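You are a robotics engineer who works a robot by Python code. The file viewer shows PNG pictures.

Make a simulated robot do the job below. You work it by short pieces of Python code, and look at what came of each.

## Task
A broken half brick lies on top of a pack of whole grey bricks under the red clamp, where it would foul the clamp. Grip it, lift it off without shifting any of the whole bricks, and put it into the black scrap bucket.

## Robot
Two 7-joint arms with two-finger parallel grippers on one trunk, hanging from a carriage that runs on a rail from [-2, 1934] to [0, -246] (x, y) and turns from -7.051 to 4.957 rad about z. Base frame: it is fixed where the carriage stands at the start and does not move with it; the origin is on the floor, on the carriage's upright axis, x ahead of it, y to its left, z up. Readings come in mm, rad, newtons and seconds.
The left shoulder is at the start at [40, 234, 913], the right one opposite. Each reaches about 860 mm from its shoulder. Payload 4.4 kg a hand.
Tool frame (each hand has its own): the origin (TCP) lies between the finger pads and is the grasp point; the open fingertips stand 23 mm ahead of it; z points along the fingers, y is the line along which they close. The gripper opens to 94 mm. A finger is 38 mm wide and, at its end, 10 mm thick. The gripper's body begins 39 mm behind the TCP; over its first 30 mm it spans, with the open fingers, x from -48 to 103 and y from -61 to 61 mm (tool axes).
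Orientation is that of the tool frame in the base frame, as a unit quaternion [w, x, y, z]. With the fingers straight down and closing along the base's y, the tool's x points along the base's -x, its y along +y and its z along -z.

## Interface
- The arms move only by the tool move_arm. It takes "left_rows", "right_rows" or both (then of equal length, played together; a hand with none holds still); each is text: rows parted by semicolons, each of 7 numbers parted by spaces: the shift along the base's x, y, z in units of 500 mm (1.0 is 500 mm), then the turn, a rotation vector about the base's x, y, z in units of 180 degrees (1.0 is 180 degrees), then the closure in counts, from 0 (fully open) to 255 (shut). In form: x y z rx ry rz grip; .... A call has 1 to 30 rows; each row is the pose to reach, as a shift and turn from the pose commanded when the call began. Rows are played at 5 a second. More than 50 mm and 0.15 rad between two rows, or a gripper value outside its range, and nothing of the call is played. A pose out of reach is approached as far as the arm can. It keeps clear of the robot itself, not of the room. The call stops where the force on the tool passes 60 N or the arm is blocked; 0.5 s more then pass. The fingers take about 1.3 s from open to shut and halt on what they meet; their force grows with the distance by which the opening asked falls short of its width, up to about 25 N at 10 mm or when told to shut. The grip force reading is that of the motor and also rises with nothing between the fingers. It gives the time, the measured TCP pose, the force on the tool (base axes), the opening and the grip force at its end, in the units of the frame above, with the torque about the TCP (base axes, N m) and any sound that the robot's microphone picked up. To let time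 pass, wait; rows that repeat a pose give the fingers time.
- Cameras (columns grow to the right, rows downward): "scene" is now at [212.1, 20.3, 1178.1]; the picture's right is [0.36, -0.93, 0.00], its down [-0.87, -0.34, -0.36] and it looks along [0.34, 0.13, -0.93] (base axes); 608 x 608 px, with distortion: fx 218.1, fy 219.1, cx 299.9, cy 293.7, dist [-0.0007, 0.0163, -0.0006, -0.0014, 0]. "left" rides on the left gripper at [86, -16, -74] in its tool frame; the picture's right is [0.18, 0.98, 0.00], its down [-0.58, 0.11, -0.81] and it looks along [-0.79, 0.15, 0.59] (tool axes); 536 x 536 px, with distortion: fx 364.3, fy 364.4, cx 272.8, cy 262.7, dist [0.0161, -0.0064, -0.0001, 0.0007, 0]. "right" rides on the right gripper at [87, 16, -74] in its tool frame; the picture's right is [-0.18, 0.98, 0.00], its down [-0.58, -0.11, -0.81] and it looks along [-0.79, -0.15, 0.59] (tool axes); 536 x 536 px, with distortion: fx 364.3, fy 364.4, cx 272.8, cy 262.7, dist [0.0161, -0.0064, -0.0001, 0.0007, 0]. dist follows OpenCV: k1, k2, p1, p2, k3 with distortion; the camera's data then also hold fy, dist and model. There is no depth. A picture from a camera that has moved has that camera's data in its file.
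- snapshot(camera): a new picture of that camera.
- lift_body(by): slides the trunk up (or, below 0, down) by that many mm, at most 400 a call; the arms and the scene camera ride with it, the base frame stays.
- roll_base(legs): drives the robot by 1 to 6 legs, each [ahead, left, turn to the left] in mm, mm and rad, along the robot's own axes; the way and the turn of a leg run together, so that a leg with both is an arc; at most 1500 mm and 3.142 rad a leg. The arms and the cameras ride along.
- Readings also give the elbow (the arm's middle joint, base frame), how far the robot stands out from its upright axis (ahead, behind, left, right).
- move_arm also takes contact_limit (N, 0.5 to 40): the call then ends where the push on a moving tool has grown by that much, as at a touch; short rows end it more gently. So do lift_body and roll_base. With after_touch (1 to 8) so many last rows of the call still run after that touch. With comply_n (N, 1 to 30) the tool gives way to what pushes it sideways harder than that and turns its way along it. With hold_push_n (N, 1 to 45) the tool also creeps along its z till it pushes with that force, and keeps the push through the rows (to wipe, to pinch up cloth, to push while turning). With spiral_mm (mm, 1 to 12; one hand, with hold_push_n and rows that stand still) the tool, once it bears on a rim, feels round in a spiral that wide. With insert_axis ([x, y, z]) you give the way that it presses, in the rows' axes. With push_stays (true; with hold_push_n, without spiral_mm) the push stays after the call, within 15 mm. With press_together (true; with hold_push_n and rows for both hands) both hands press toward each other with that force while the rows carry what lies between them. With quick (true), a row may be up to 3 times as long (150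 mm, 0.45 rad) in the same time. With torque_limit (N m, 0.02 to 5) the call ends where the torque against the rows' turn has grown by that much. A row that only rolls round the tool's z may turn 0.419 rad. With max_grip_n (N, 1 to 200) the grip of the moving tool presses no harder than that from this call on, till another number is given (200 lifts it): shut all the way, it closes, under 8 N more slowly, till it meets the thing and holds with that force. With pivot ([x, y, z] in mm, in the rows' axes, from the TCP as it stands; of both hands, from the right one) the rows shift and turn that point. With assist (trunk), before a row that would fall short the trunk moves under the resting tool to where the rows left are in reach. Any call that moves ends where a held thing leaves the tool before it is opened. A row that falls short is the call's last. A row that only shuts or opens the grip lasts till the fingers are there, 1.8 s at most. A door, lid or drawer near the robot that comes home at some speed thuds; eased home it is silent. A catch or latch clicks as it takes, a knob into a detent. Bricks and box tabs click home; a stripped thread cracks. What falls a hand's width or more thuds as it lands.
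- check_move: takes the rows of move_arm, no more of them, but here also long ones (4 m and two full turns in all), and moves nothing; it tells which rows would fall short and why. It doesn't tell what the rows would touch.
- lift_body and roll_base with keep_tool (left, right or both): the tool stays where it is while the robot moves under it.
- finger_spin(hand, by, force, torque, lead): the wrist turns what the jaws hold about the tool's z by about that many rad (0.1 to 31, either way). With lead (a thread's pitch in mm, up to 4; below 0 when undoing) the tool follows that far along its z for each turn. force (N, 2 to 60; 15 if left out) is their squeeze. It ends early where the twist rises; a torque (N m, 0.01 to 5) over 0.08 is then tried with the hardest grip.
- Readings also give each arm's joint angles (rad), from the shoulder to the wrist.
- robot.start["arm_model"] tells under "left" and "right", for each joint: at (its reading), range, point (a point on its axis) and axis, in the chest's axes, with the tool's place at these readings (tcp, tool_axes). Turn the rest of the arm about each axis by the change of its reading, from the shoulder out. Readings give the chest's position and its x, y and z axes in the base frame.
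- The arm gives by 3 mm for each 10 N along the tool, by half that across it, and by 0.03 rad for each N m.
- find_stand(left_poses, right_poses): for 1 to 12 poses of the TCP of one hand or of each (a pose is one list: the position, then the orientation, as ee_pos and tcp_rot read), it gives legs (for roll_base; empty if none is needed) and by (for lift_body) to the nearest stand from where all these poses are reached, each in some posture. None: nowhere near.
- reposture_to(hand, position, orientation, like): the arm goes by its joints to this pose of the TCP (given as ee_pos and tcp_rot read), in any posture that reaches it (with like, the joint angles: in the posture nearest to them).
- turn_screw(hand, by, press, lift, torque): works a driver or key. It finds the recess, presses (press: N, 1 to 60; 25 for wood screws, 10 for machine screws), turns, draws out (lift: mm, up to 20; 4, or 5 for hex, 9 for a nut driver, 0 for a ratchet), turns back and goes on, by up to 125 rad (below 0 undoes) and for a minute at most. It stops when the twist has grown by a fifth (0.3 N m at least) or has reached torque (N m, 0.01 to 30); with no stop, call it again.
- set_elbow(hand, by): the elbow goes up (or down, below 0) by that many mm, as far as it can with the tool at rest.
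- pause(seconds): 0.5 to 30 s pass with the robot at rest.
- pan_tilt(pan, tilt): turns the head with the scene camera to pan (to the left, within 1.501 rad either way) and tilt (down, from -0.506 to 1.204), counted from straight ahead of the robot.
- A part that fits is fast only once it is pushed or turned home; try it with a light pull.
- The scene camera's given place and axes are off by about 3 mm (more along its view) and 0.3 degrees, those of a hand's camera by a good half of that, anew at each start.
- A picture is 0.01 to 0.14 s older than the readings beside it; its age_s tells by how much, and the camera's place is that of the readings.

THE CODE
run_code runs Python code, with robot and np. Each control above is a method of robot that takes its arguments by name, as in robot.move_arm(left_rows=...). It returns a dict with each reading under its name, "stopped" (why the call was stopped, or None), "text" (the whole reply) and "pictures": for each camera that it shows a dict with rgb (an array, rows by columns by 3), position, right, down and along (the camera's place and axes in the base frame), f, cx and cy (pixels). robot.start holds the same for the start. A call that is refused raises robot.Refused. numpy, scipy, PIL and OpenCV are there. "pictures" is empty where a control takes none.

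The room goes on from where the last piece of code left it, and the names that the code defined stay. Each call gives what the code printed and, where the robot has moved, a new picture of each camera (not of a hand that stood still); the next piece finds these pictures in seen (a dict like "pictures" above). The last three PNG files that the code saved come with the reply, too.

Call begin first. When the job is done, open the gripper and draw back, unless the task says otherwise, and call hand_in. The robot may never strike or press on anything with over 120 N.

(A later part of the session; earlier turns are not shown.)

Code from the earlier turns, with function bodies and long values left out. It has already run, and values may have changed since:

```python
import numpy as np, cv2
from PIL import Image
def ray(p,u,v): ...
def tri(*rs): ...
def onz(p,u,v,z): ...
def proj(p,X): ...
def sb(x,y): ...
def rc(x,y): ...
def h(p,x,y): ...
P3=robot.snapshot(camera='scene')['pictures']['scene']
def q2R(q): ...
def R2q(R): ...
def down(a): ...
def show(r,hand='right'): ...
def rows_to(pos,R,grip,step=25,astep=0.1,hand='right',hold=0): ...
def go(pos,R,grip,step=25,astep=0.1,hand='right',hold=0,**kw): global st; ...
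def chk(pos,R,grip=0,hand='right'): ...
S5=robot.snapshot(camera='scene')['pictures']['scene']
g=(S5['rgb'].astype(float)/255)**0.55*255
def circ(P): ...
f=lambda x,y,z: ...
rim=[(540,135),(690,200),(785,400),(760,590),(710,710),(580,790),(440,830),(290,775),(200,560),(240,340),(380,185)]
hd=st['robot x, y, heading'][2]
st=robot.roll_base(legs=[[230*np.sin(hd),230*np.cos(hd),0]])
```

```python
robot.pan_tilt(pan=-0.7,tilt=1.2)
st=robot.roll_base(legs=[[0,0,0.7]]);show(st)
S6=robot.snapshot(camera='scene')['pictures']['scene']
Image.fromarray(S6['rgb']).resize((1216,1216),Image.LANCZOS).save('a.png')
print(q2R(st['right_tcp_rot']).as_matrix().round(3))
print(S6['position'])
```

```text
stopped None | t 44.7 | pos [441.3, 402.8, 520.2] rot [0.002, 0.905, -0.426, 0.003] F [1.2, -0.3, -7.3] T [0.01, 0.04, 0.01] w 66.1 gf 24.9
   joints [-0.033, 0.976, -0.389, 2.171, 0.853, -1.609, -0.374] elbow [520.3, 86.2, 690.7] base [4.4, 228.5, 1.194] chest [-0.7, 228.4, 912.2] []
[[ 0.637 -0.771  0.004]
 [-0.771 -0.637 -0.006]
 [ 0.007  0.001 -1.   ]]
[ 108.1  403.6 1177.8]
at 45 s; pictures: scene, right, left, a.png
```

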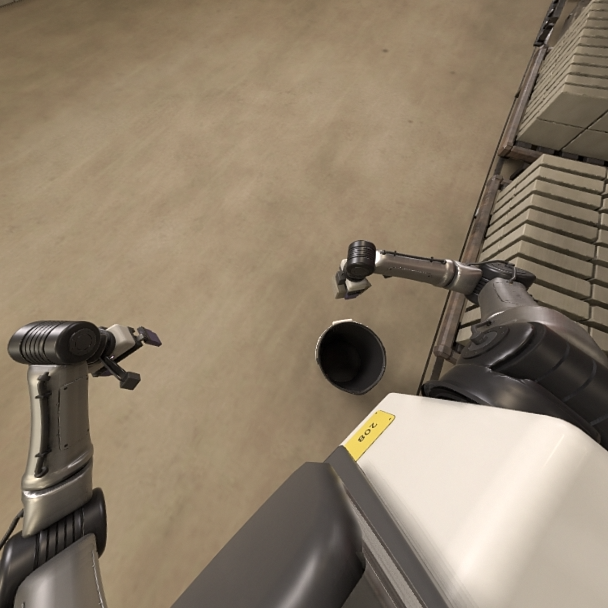

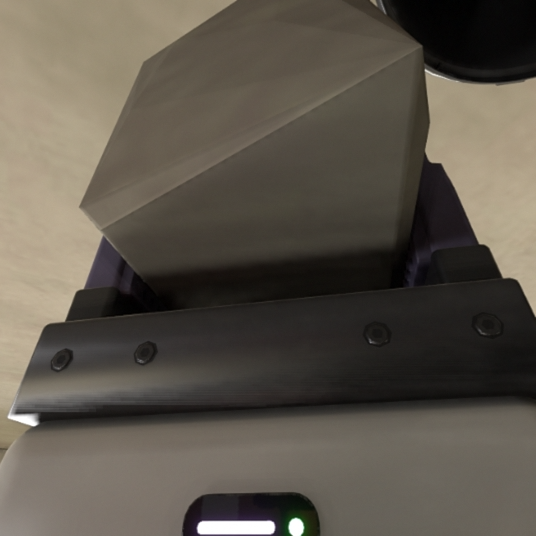

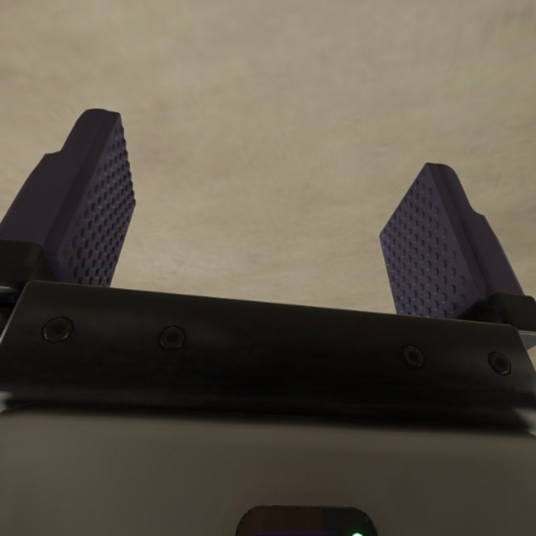

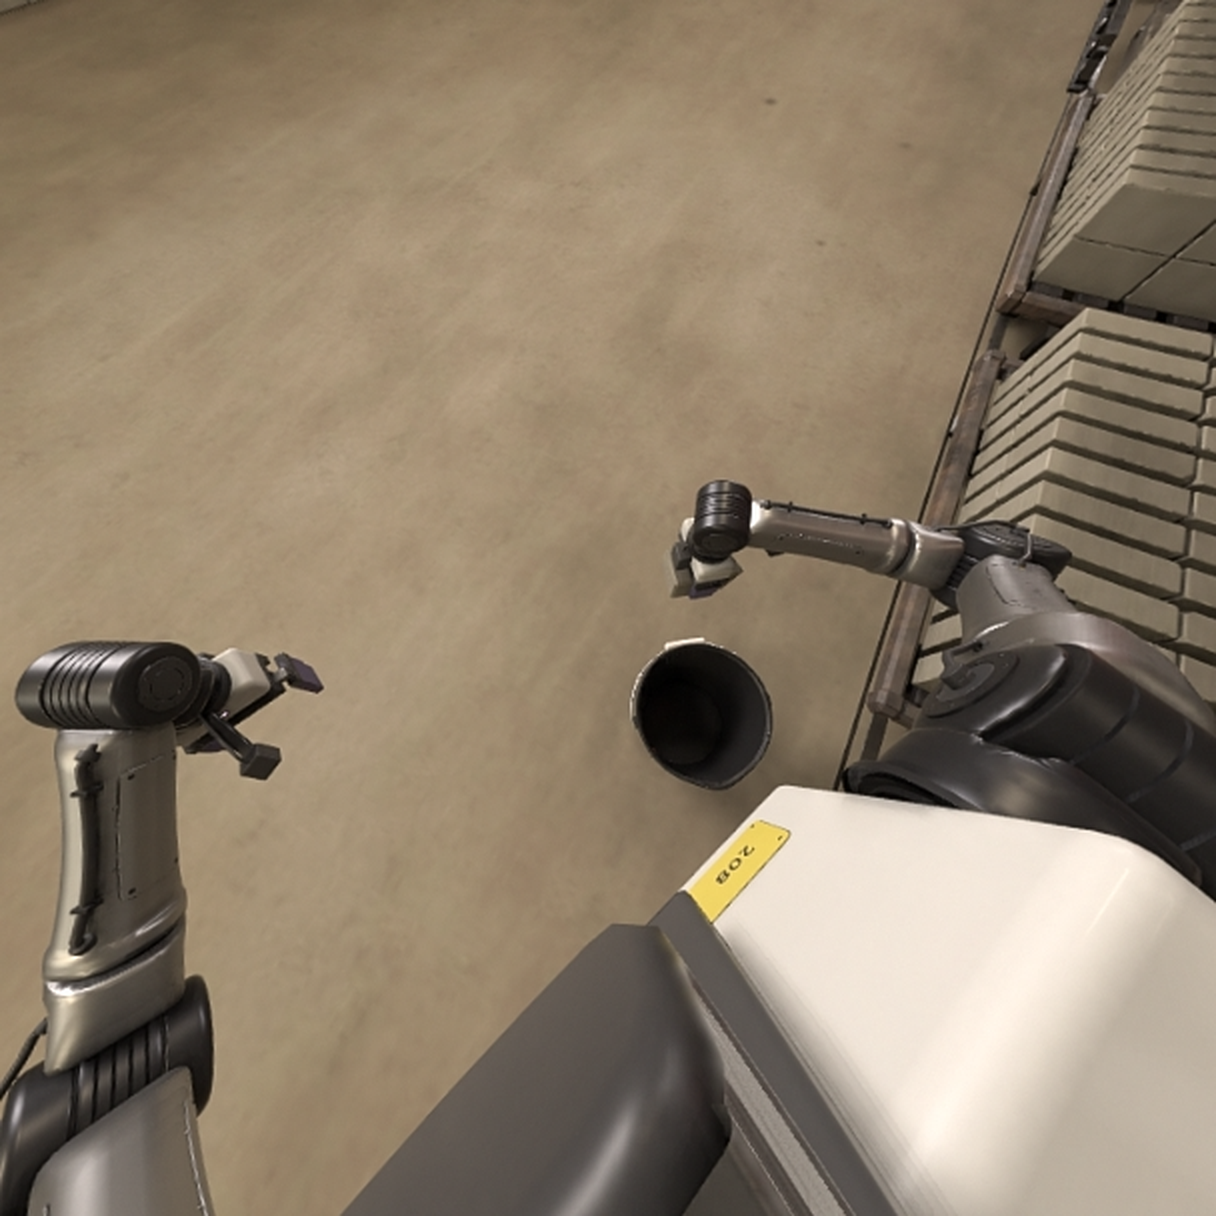

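```python
g=(S6['rgb'].astype(float)/255)**0.55*255
Image.fromarray(g.astype('uint8')).crop((290,298,410,418)).resize((960,960),Image.LANCZOS).save('a.png')
rim6=[(700,643),(745,664),(771,715),(752,765),(722,787),(670,768),(636,715),(650,665)]
for z in (220,260,300): print(z,circ([onz(S6,x/2-.25,y/2-.25,z) for x,y in rim6]))
st=robot.lift_body(by=-50);show(st)
Rb=down(130)
tx=Rb.as_matrix()[:,0];print(tx)
B=np.array([292,264,0.])-22*tx
def multi(wps,R,grip=255):
    p0=np.array(st['right_ee_pos']);rv=(R*q2R(st['right_tcp_rot']).inv()).as_rotvec()
    return '; '.join(' '.join('%.5f'%x for x in list((np.array(w)-p0)/500)+list(rv/np.pi))+' %d'%grip for w in wps)
print(robot.check_move(right_rows=multi([B+[0,0,z] for z in (400,300,200,150,100,80,60,50,40,30)],Rb))['text'])
```

```text
220 (array([295.1, 255. ]), np.float64(143.4), array([ 1.8, -2.8,  0.2, -2.5,  7.3, -6.2,  0. ,  1.7]))
260 (array([287.3, 261.2]), np.float64(137.4), array([ 1.7, -2.6,  0.1, -2.4,  7.1, -5.9,  0. ,  1.6]))
300 (array([279.5, 267.4]), np.float64(131.4), array([ 1.6, -2.5,  0.1, -2.3,  6.7, -5.7,  0. ,  1.6]))
stopped None | t 46.0 | pos [441.8, 402.6, 471.0] rot [0.002, 0.905, -0.426, 0.002] F [0.6, 0.0, -7.5] T [0.0, 0.0, 0.0] w 66.1 gf 24.8
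   joints [-0.033, 0.976, -0.387, 2.171, 0.853, -1.609, -0.374] elbow [522.5, 86.2, 643.0] base [4.4, 228.5, 1.195] chest [-1.4, 230.4, 863.5] []
[ 0.64278761 -0.76604444 -0.        ]
every row is in reach
at 46 s; pictures: scene, right, left, a.png
```

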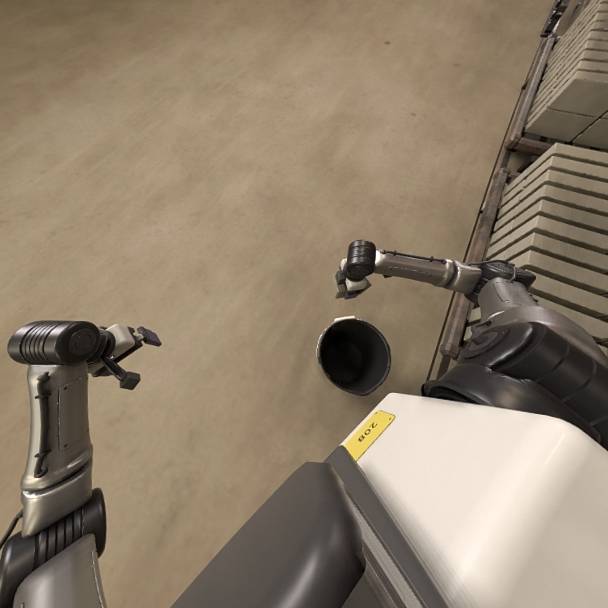

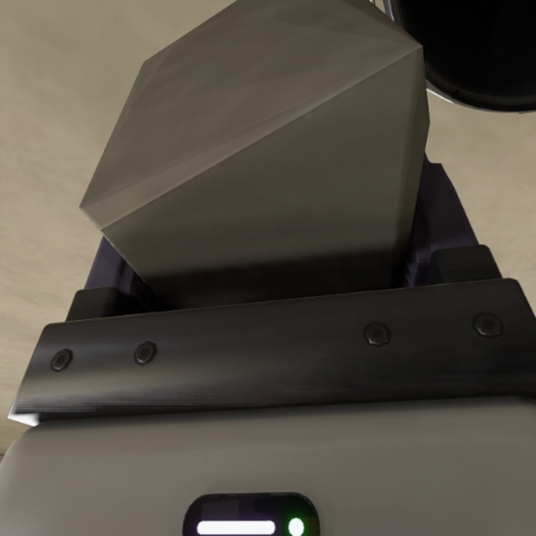

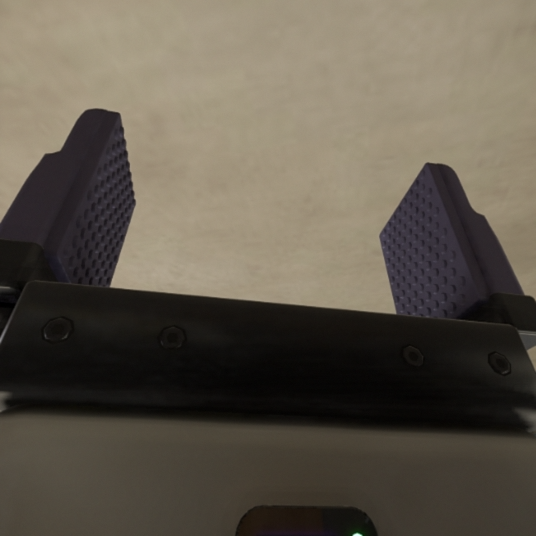

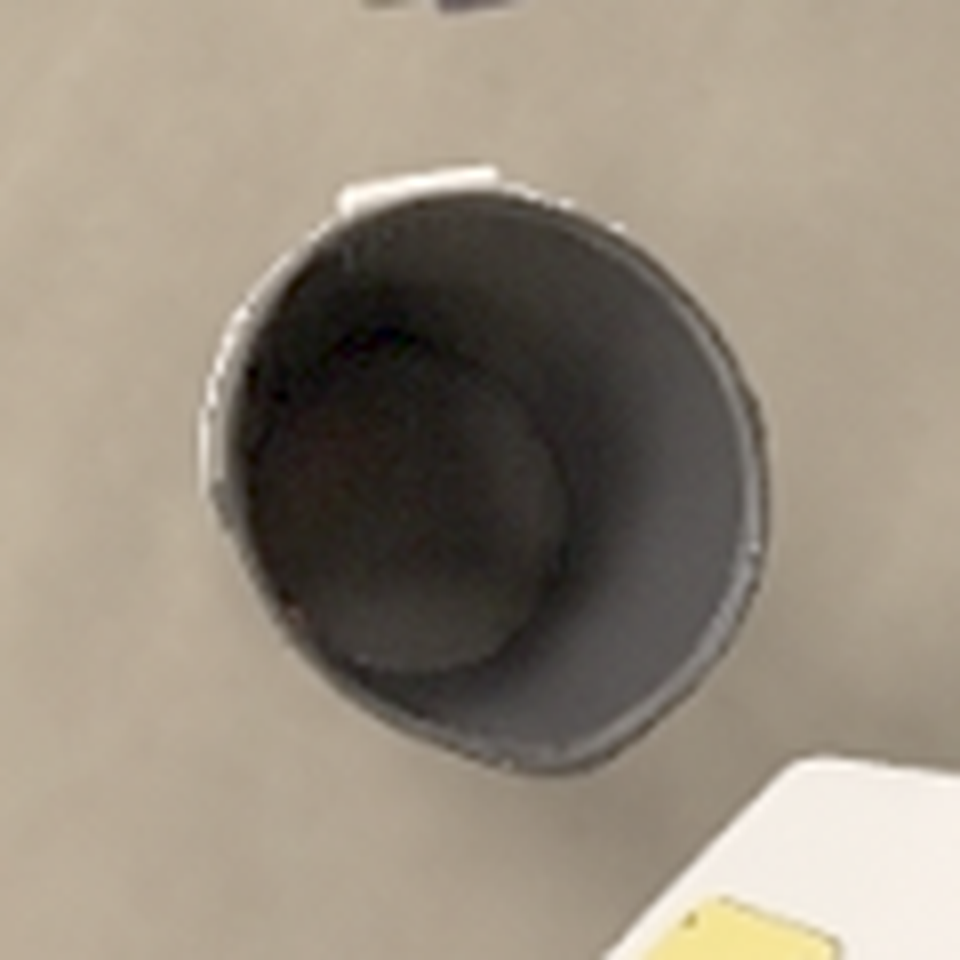

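```python
B=np.array([290,263,0.])-22*tx
go(B+[0,0,400],Rb,255,step=14)
go(B+[0,0,320],Rb,255,step=14,hold=1)
def look():
    P=robot.snapshot(camera='scene')['pictures']['scene']
    g=(P['rgb'].astype(float)/255)**0.55*255
    Image.fromarray(g.astype('uint8')).crop((290,270,450,430)).resize((960,960),Image.LANCZOS).save('a.png')
    return P
S7=look()
```

```text
stopped None | t 50.1 | pos [273.6, 278.8, 398.9] rot [0.001, 0.907, -0.421, 0.001] F [0.2, -0.8, -7.4] T [-0.01, 0.0, 0.0] w 66.1 gf 24.8
   joints [-0.412, 0.824, -0.653, 2.381, 0.295, -1.524, -0.124] elbow [443.2, 4.1, 608.6] base [4.4, 228.5, 1.195] chest [-1.8, 230.1, 863.5] []
stopped None | t 51.7 | pos [277.0, 279.4, 319.2] rot [-0.002, 0.907, -0.422, -0.003] F [0.4, 0.4, -5.9] T [0.04, 0.03, 0.0] w 66.1 gf 24.9
   joints [-0.391, 0.756, -0.7, 2.126, 0.25, -1.321, -0.182] elbow [423.2, 8.6, 589.4] base [4.4, 228.5, 1.195] chest [-1.7, 230.2, 863.5] []
at 52 s; pictures: scene, right, a.png
```

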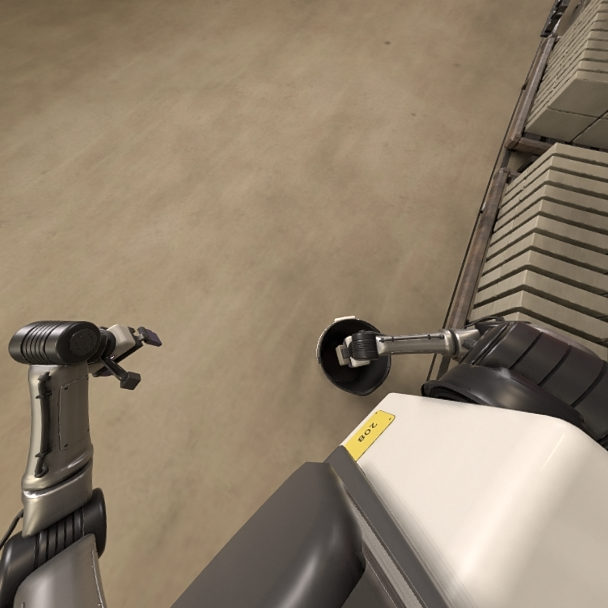

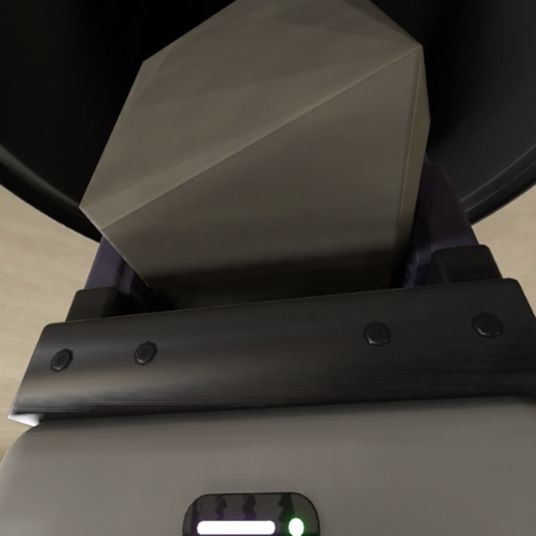

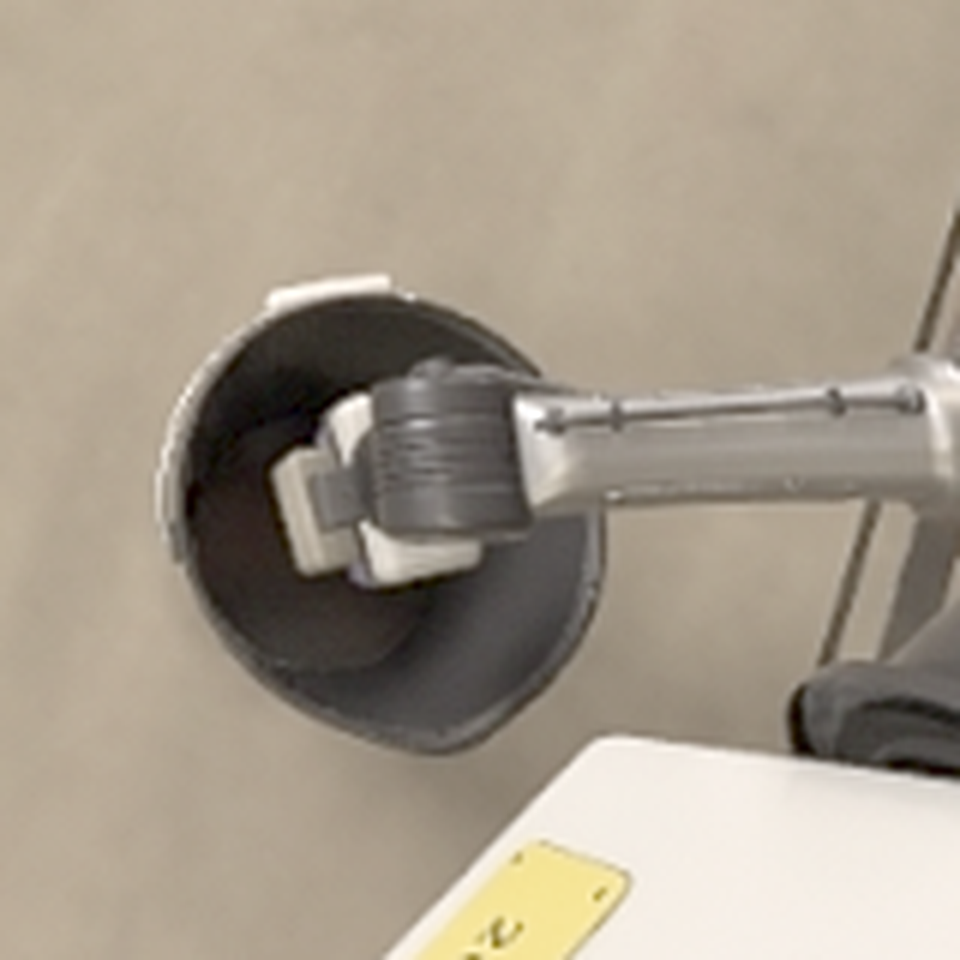

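```python
go(B+[0,0,190],Rb,255,step=10,contact_limit=4)
if not st['stopped']: go(B+[0,0,110],Rb,255,step=8,hold=2,contact_limit=4)
S8=look()
```

```text
stopped None | t 57.3 | pos [275.3, 281.9, 191.2] rot [0.002, 0.905, -0.425, 0.001] F [0.0, 0.2, -7.1] T [0.0, 0.03, 0.01] w 66.1 gf 25.3
   joints [-0.302, 0.586, -0.768, 1.651, 0.206, -1.031, -0.264] elbow [381.0, 39.9, 547.4] base [4.4, 228.5, 1.195] chest [-1.8, 230.2, 863.5] []
stopped None | t 61.3 | pos [277.4, 280.7, 109.6] rot [0.001, 0.907, -0.421, 0.001] F [0.1, -0.2, -7.4] T [0.04, 0.01, -0.03] w 66.1 gf 24.7
   joints [-0.209, 0.457, -0.806, 1.272, 0.206, -0.805, -0.333] elbow [350.0, 76.2, 522.0] base [4.4, 228.5, 1.195] chest [-1.4, 230.1, 863.5] []
at 61 s; pictures: scene, right, a.png
```

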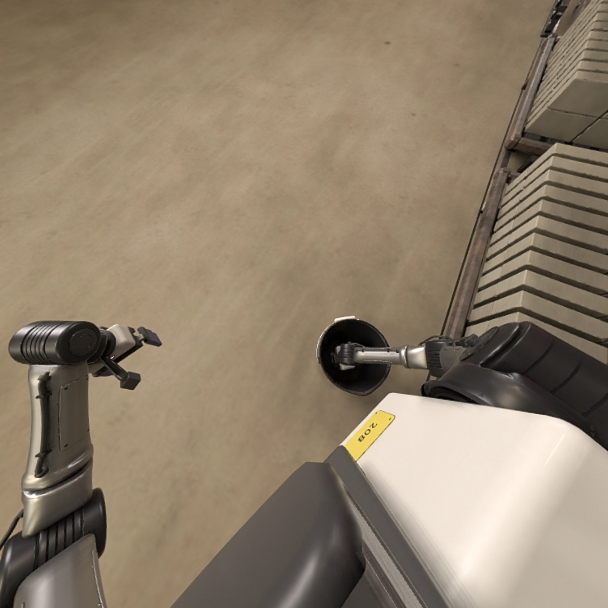

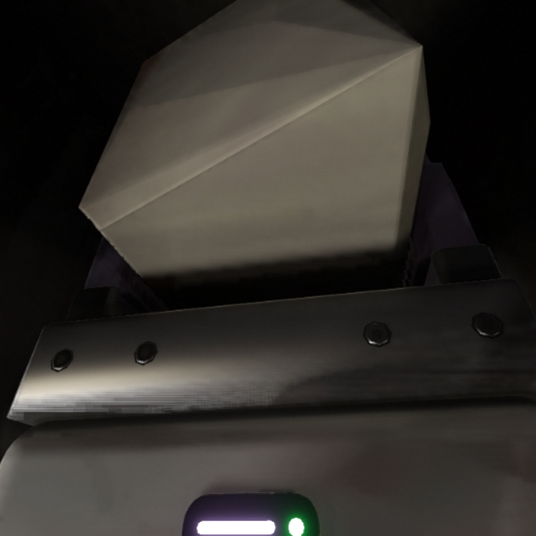

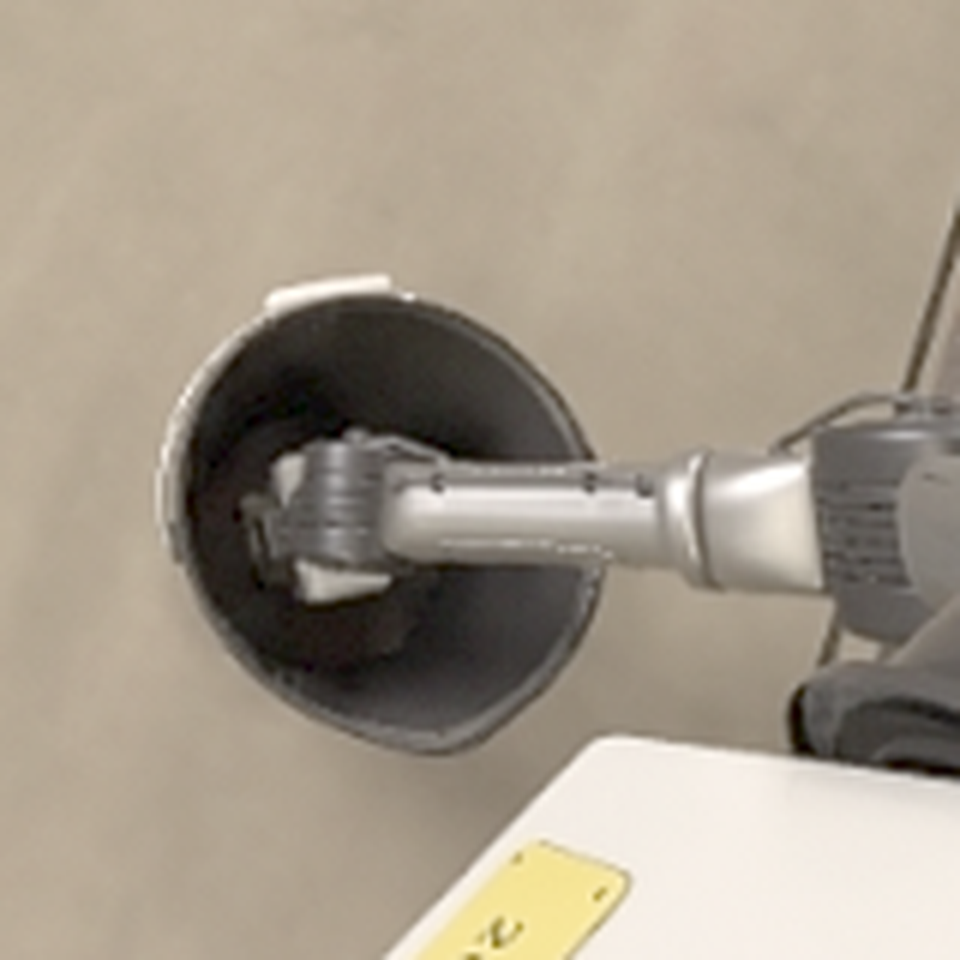

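```python
go(B+[0,0,62],Rb,255,step=6,contact_limit=4)
if not st['stopped']: go(B+[0,0,28],Rb,255,step=2,contact_limit=5)
st=robot.pause(seconds=0.6);show(st);print(st.get('right_mean force'))
S9=look()
```

```text
stopped None | t 63.7 | pos [275.2, 279.2, 62.6] rot [0.001, 0.907, -0.421, 0.001] F [0.2, -1.1, -7.0] T [0.02, 0.0, -0.01] w 66.1 gf 25.4
   joints [-0.133, 0.351, -0.831, 0.977, 0.225, -0.641, -0.386] elbow [323.1, 115.0, 505.0] base [4.4, 228.5, 1.195] chest [-1.6, 230.5, 863.5] []
stopped stopped in row 16 (right hand): the force on the tool changed by as much as was asked; the commanded pose now lies on the row's line, as far along as the tool got | t 67.4 | pos [276.2, 279.4, 36.7] rot [-0.001, 0.906, -0.422, -0.001] F [0.7, -0.3, -6.6] T [0.01, 0.04, -0.05] w 66.1 gf 25.0
   joints [-0.07, 0.276, -0.846, 0.763, 0.262, -0.518, -0.433] elbow [301.9, 146.0, 493.8] base [4.4, 228.5, 1.195] chest [-1.7, 230.2, 863.4] []
stopped None | t 68.0 | pos [276.4, 279.0, 36.8] rot [-0.001, 0.906, -0.422, -0.001] F [-0.2, -0.7, -7.5] T [0.04, -0.04, -0.02] w 66.1 gf 24.9
   joints [-0.072, 0.278, -0.845, 0.763, 0.262, -0.518, -0.433] elbow [301.9, 146.0, 493.8] base [4.4, 228.5, 1.195] chest [-1.6, 230.2, 863.5] []
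[-0.25, 0.43, -6.76]
at 68 s; pictures: scene, right, a.png
```

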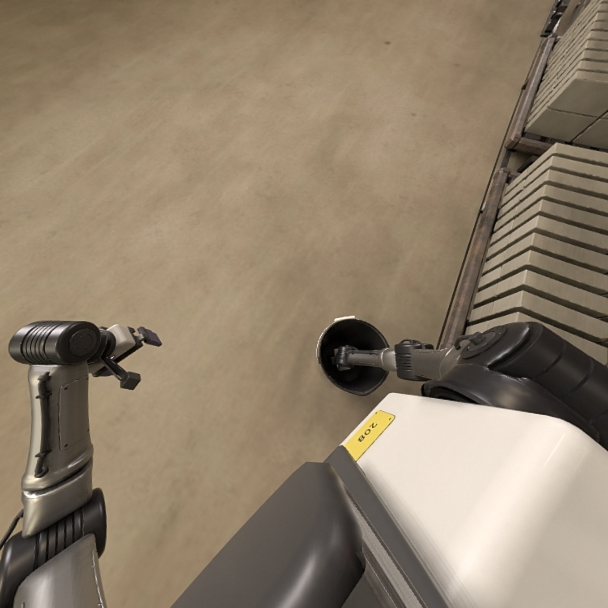

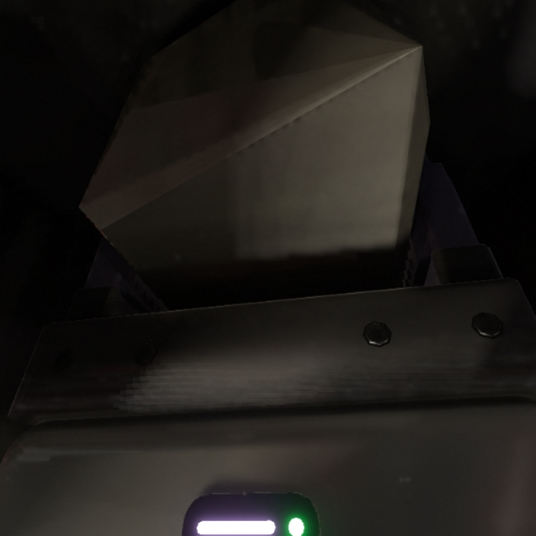

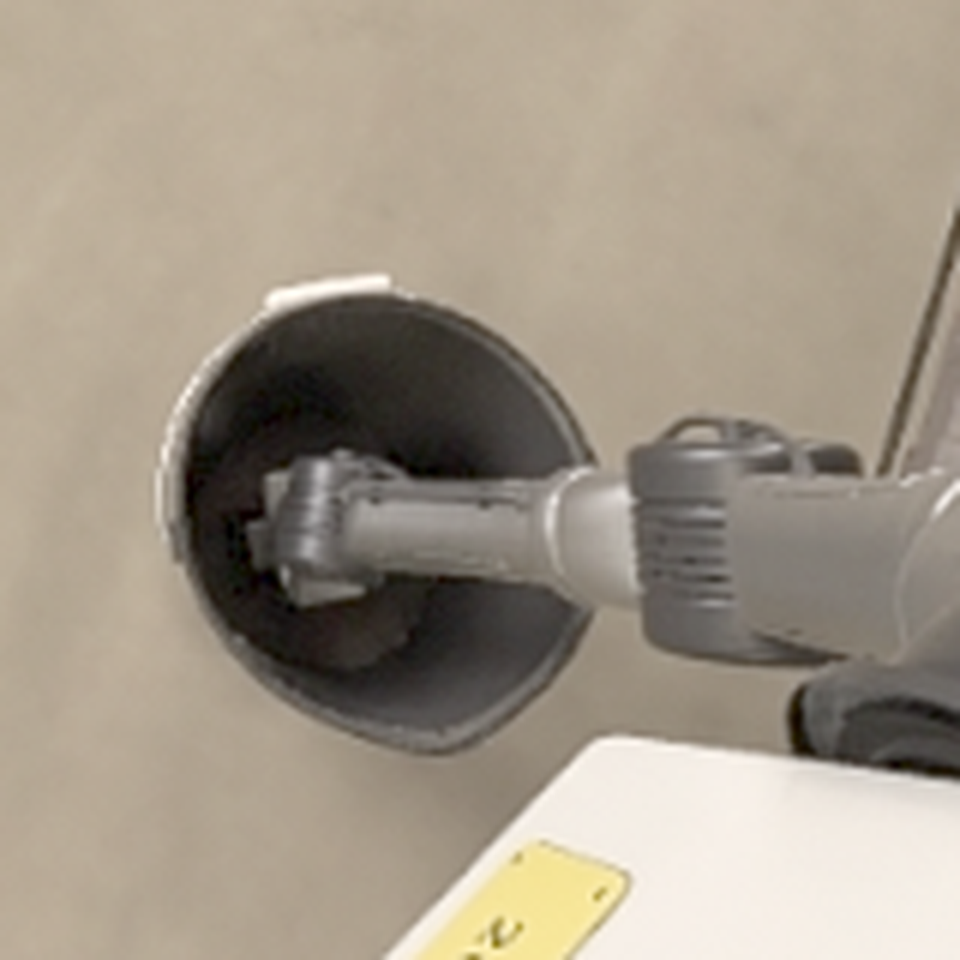

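```python
st=robot.move_arm(right_rows='0 0 -0.002 0 0 0 255; 0 0 -0.004 0 0 0 255; 0 0 -0.004 0 0 0 255; 0 0 -0.004 0 0 0 255; 0 0 -0.004 0 0 0 255');show(st);print(st.get('right_mean force'))
st=robot.move_arm(right_rows='; '.join('0 0 0 0 0 0 %d'%g for g in (110,90,75,60,40,20,20,20)));show(st);print(st['text'])
```

```text
stopped None | t 69.0 | pos [275.6, 279.3, 37.1] rot [-0.001, 0.906, -0.422, -0.001] F [-0.6, 0.1, -1.4] T [-0.06, 0.06, 0.0] w 66.1 gf 25.2
   joints [-0.068, 0.276, -0.846, 0.754, 0.267, -0.513, -0.438] elbow [304.7, 150.2, 495.6] base [4.4, 228.5, 1.195] chest [-1.6, 230.2, 863.5] []
[-0.47, -0.65, -1.19]
stopped None | t 72.2 | pos [276.0, 279.2, 36.7] rot [-0.001, 0.906, -0.423, -0.001] F [-0.2, -0.5, 0.5] T [-0.02, -0.02, -0.01] w 87.0 gf 0.2
   joints [-0.068, 0.274, -0.846, 0.752, 0.265, -0.511, -0.436] elbow [303.2, 149.0, 495.4] base [4.4, 228.5, 1.195] chest [-1.2, 230.2, 863.5] []
t: 72.2
left_ee_pos: [-32.1, 792.8, 582.7]
left_tcp_rot: [0.0, -0.561, 0.828, 0.0]
left_wrist_force: [-0.5, 0.1, -0.8]
left_mean force: [-0.06, -0.05, 0.08]
left_ft_torque: [0.0, -0.02, 0.02]
left_grip_width: 94.1
left_grasp_force: 0.1
left_joint angles: [0.681, 0.559, -0.609, 1.798, 0.878, -2.007, 0.712]
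left_elbow: [-289.1, 633.3, 622.1]
right_ee_pos: [276.0, 279.2, 36.7]
right_tcp_rot: [-0.001, 0.906, -0.423, -0.001]
right_wrist_force: [-0.2, -0.5, 0.5]
right_mean force: [0.05, 0.08, -1.57]
right_ft_torque: [-0.02, -0.02, -0.01]
right_grip_width: 87.0
right_grasp_force: 0.2
right_joint angles: [-0.068, 0.274, -0.846, 0.752, 0.265, -0.511, -0.436]
right_elbow: [303.2, 149.0, 495.4]
right joints allow a turn about the tool's z of: [3.491, -4.189]
trunk travel left (down, up): [-1.0, 769.0]
robot x, y, heading: [4.4, 228.5, 1.195]
stands out: [567.0, 94.0, 500.0, 393.0]
chest position: [-1.2, 230.2, 863.5]
chest axes: [[0.3704, 0.9289, 0.0], [-0.9289, 0.3704, 0.0], [0.0, 0.0, 1.0]]
head pan, tilt: [-0.7, 1.199]
at 72 s; pictures: scene, right
```

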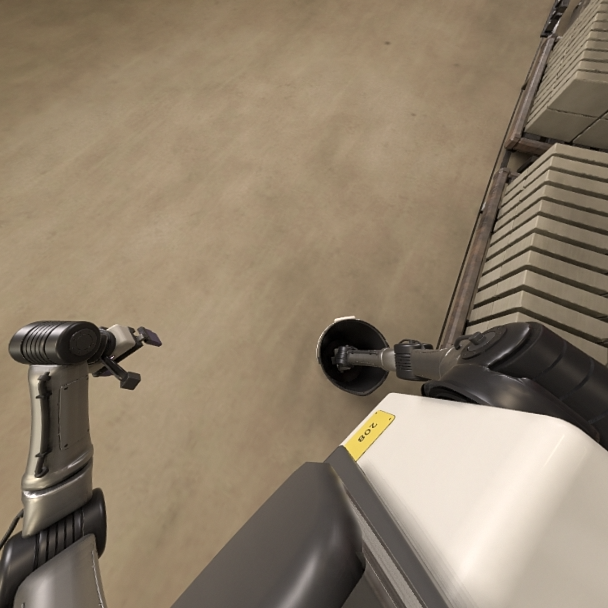

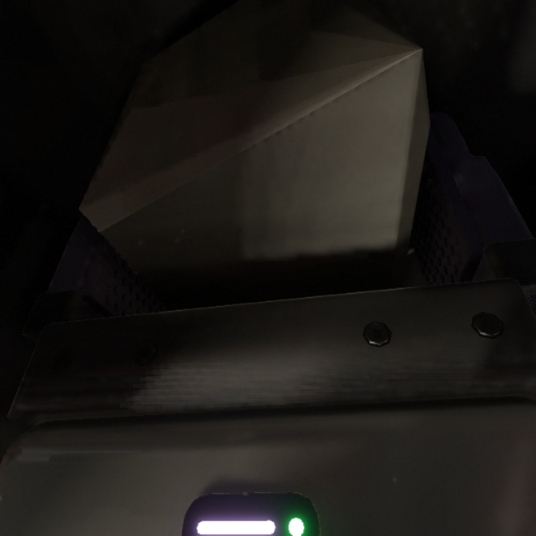

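```python
go(B+[0,0,110],Rb,20,step=6,contact_limit=5)
Ra=robot.snapshot(camera='right')['pictures']['right']
Image.fromarray(((Ra['rgb']/255.)**0.55*255).astype('uint8')).save('b.png')
if not st['stopped']: go(B+[0,0,400],Rb,20,step=14)
if not st['stopped']: go([420,400,480],Rb,0,step=20,hold=1)
S10=look()
```

```text
stopped None | t 75.5 | pos [275.1, 279.7, 108.6] rot [-0.001, 0.906, -0.423, -0.001] F [-0.1, 0.3, 0.0] T [-0.01, 0.0, -0.01] w 87.0 gf 0.2
   joints [-0.209, 0.447, -0.803, 1.257, 0.204, -0.792, -0.335] elbow [345.6, 81.7, 518.4] base [4.4, 228.5, 1.195] chest [-1.3, 230.3, 863.5] []
stopped None | t 80.8 | pos [276.4, 279.8, 399.2] rot [-0.001, 0.906, -0.423, -0.001] F [-0.2, 1.0, -0.3] T [0.02, 0.01, -0.01] w 87.0 gf 0.0
   joints [-0.407, 0.833, -0.66, 2.381, 0.3, -1.511, -0.113] elbow [447.1, 6.8, 608.3] base [4.4, 228.5, 1.195] chest [-1.2, 230.2, 863.5] []
stopped None | t 83.7 | pos [420.1, 400.6, 480.0] rot [0.002, 0.906, -0.423, 0.002] F [-0.4, 0.1, -1.0] T [-0.01, 0.0, 0.0] w 93.9 gf 0.2
   joints [-0.024, 0.963, -0.412, 2.236, 0.84, -1.651, -0.318] elbow [518.5, 91.2, 637.3] base [4.4, 228.5, 1.195] chest [-0.4, 228.8, 862.6] []
at 84 s; pictures: scene, right, b.png, a.png
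```

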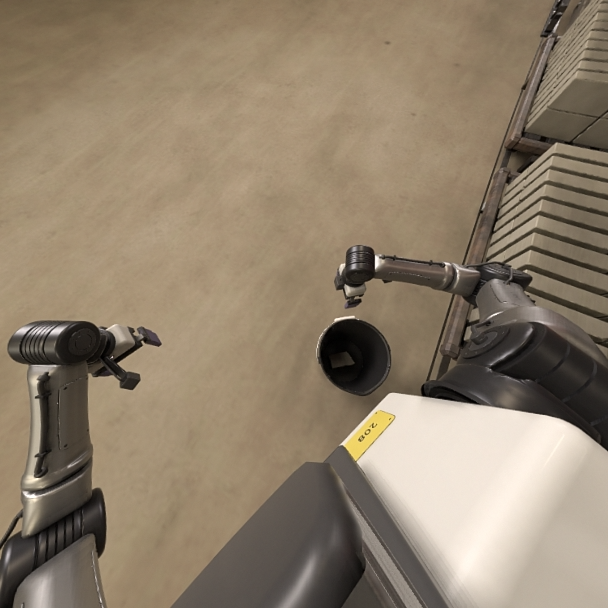

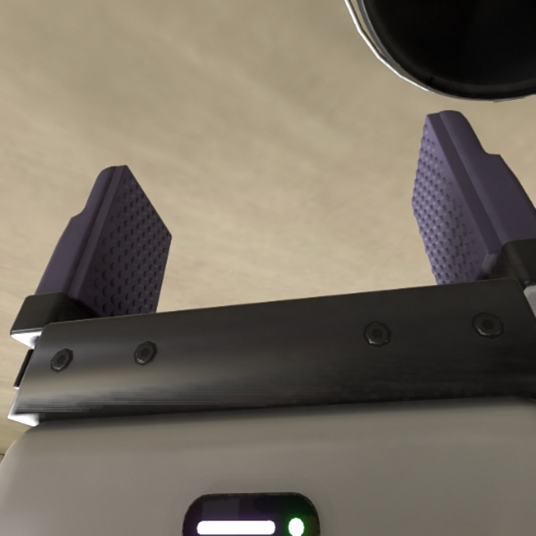

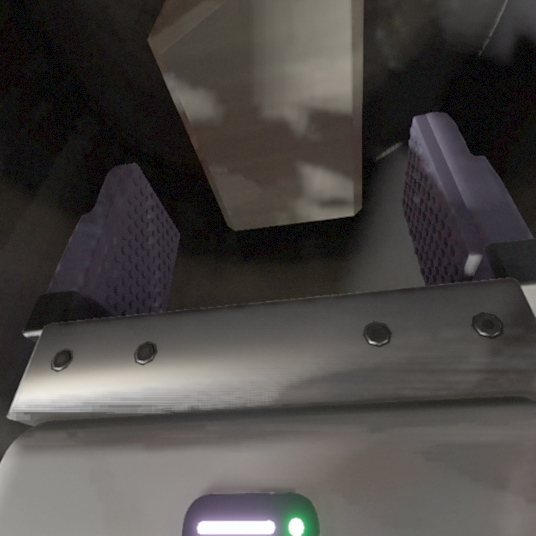

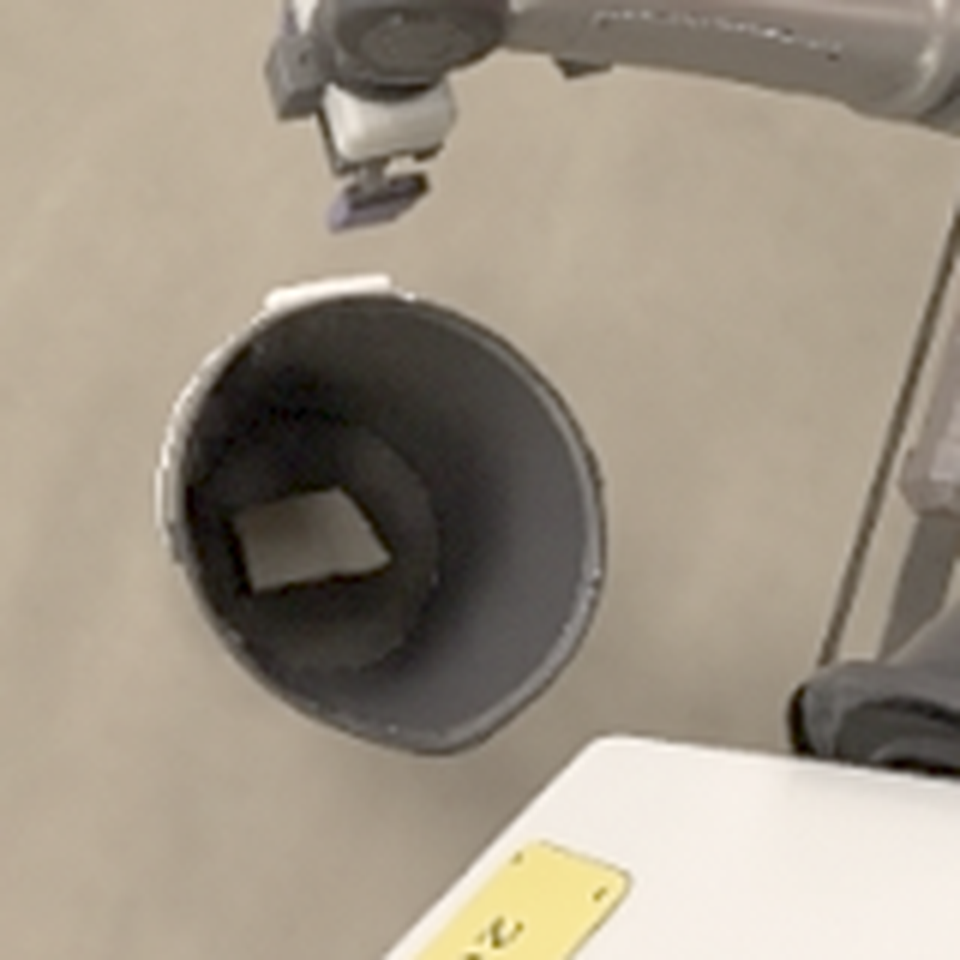

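```python
st=robot.lift_body(by=50);show(st)
robot.pan_tilt(pan=-1.3,tilt=0.85)
S11=robot.snapshot(camera='scene')['pictures']['scene']
im=Image.fromarray(S11['rgb'])
c=proj(S11,[[900,-500,392]])[0]
im.crop((int(c[0])-130,int(c[1])-110,int(c[0])+130,int(c[1])+150)).resize((1040,1040),Image.LANCZOS).save('a.png')
```

```text
stopped None | t 84.9 | pos [419.4, 400.2, 529.6] rot [0.002, 0.906, -0.422, 0.002] F [-0.4, -0.3, 0.6] T [0.0, -0.01, 0.02] w 93.9 gf 0.1
   joints [-0.03, 0.956, -0.405, 2.238, 0.836, -1.658, -0.321] elbow [514.6, 90.5, 687.2] base [4.4, 228.5, 1.195] chest [-0.7, 228.2, 912.4] []
at 86 s; pictures: scene, right, left, a.png
```

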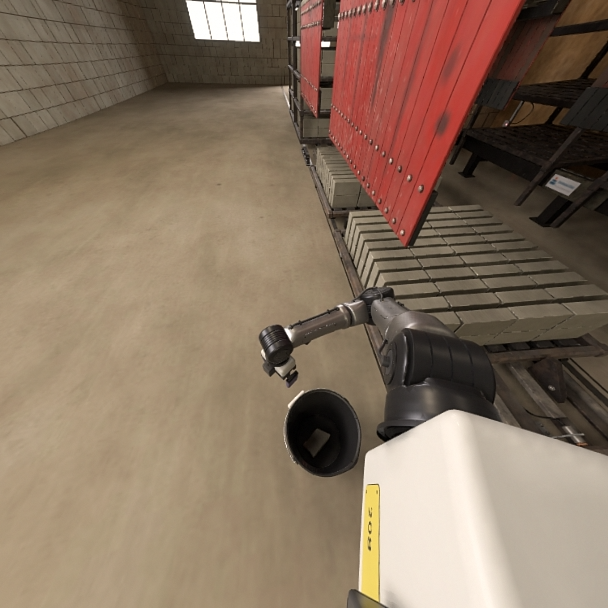

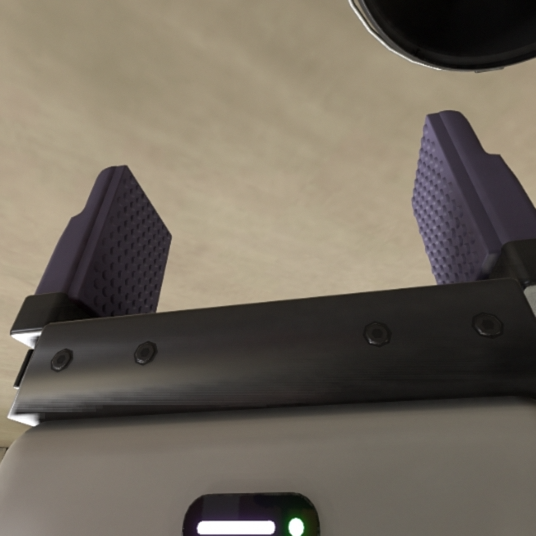

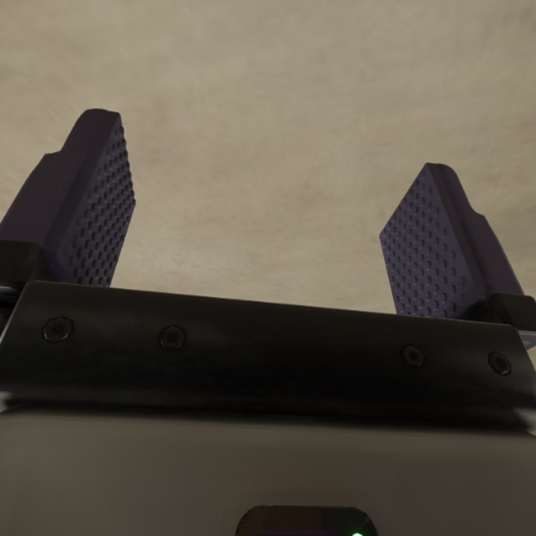

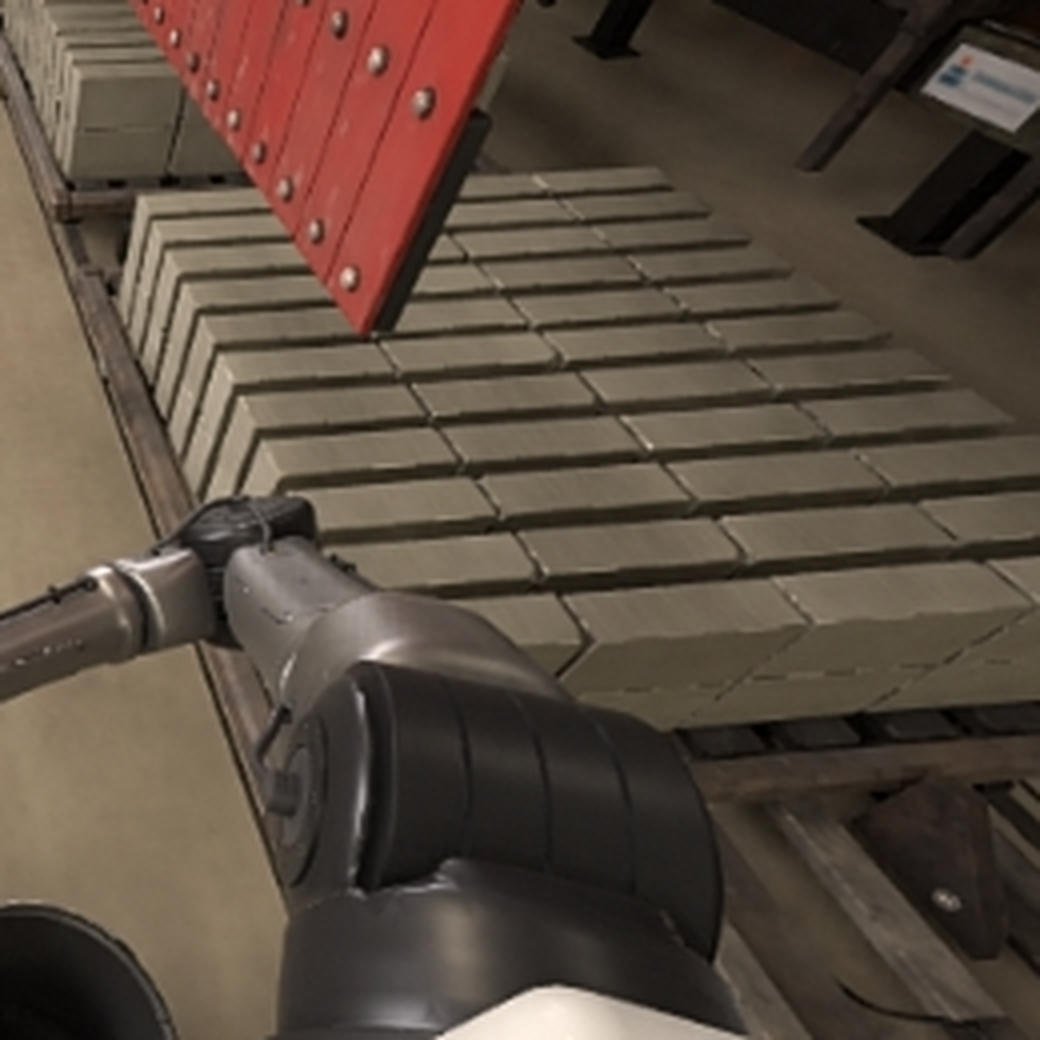

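Request:
hand_in()

```text
Handed in.
```

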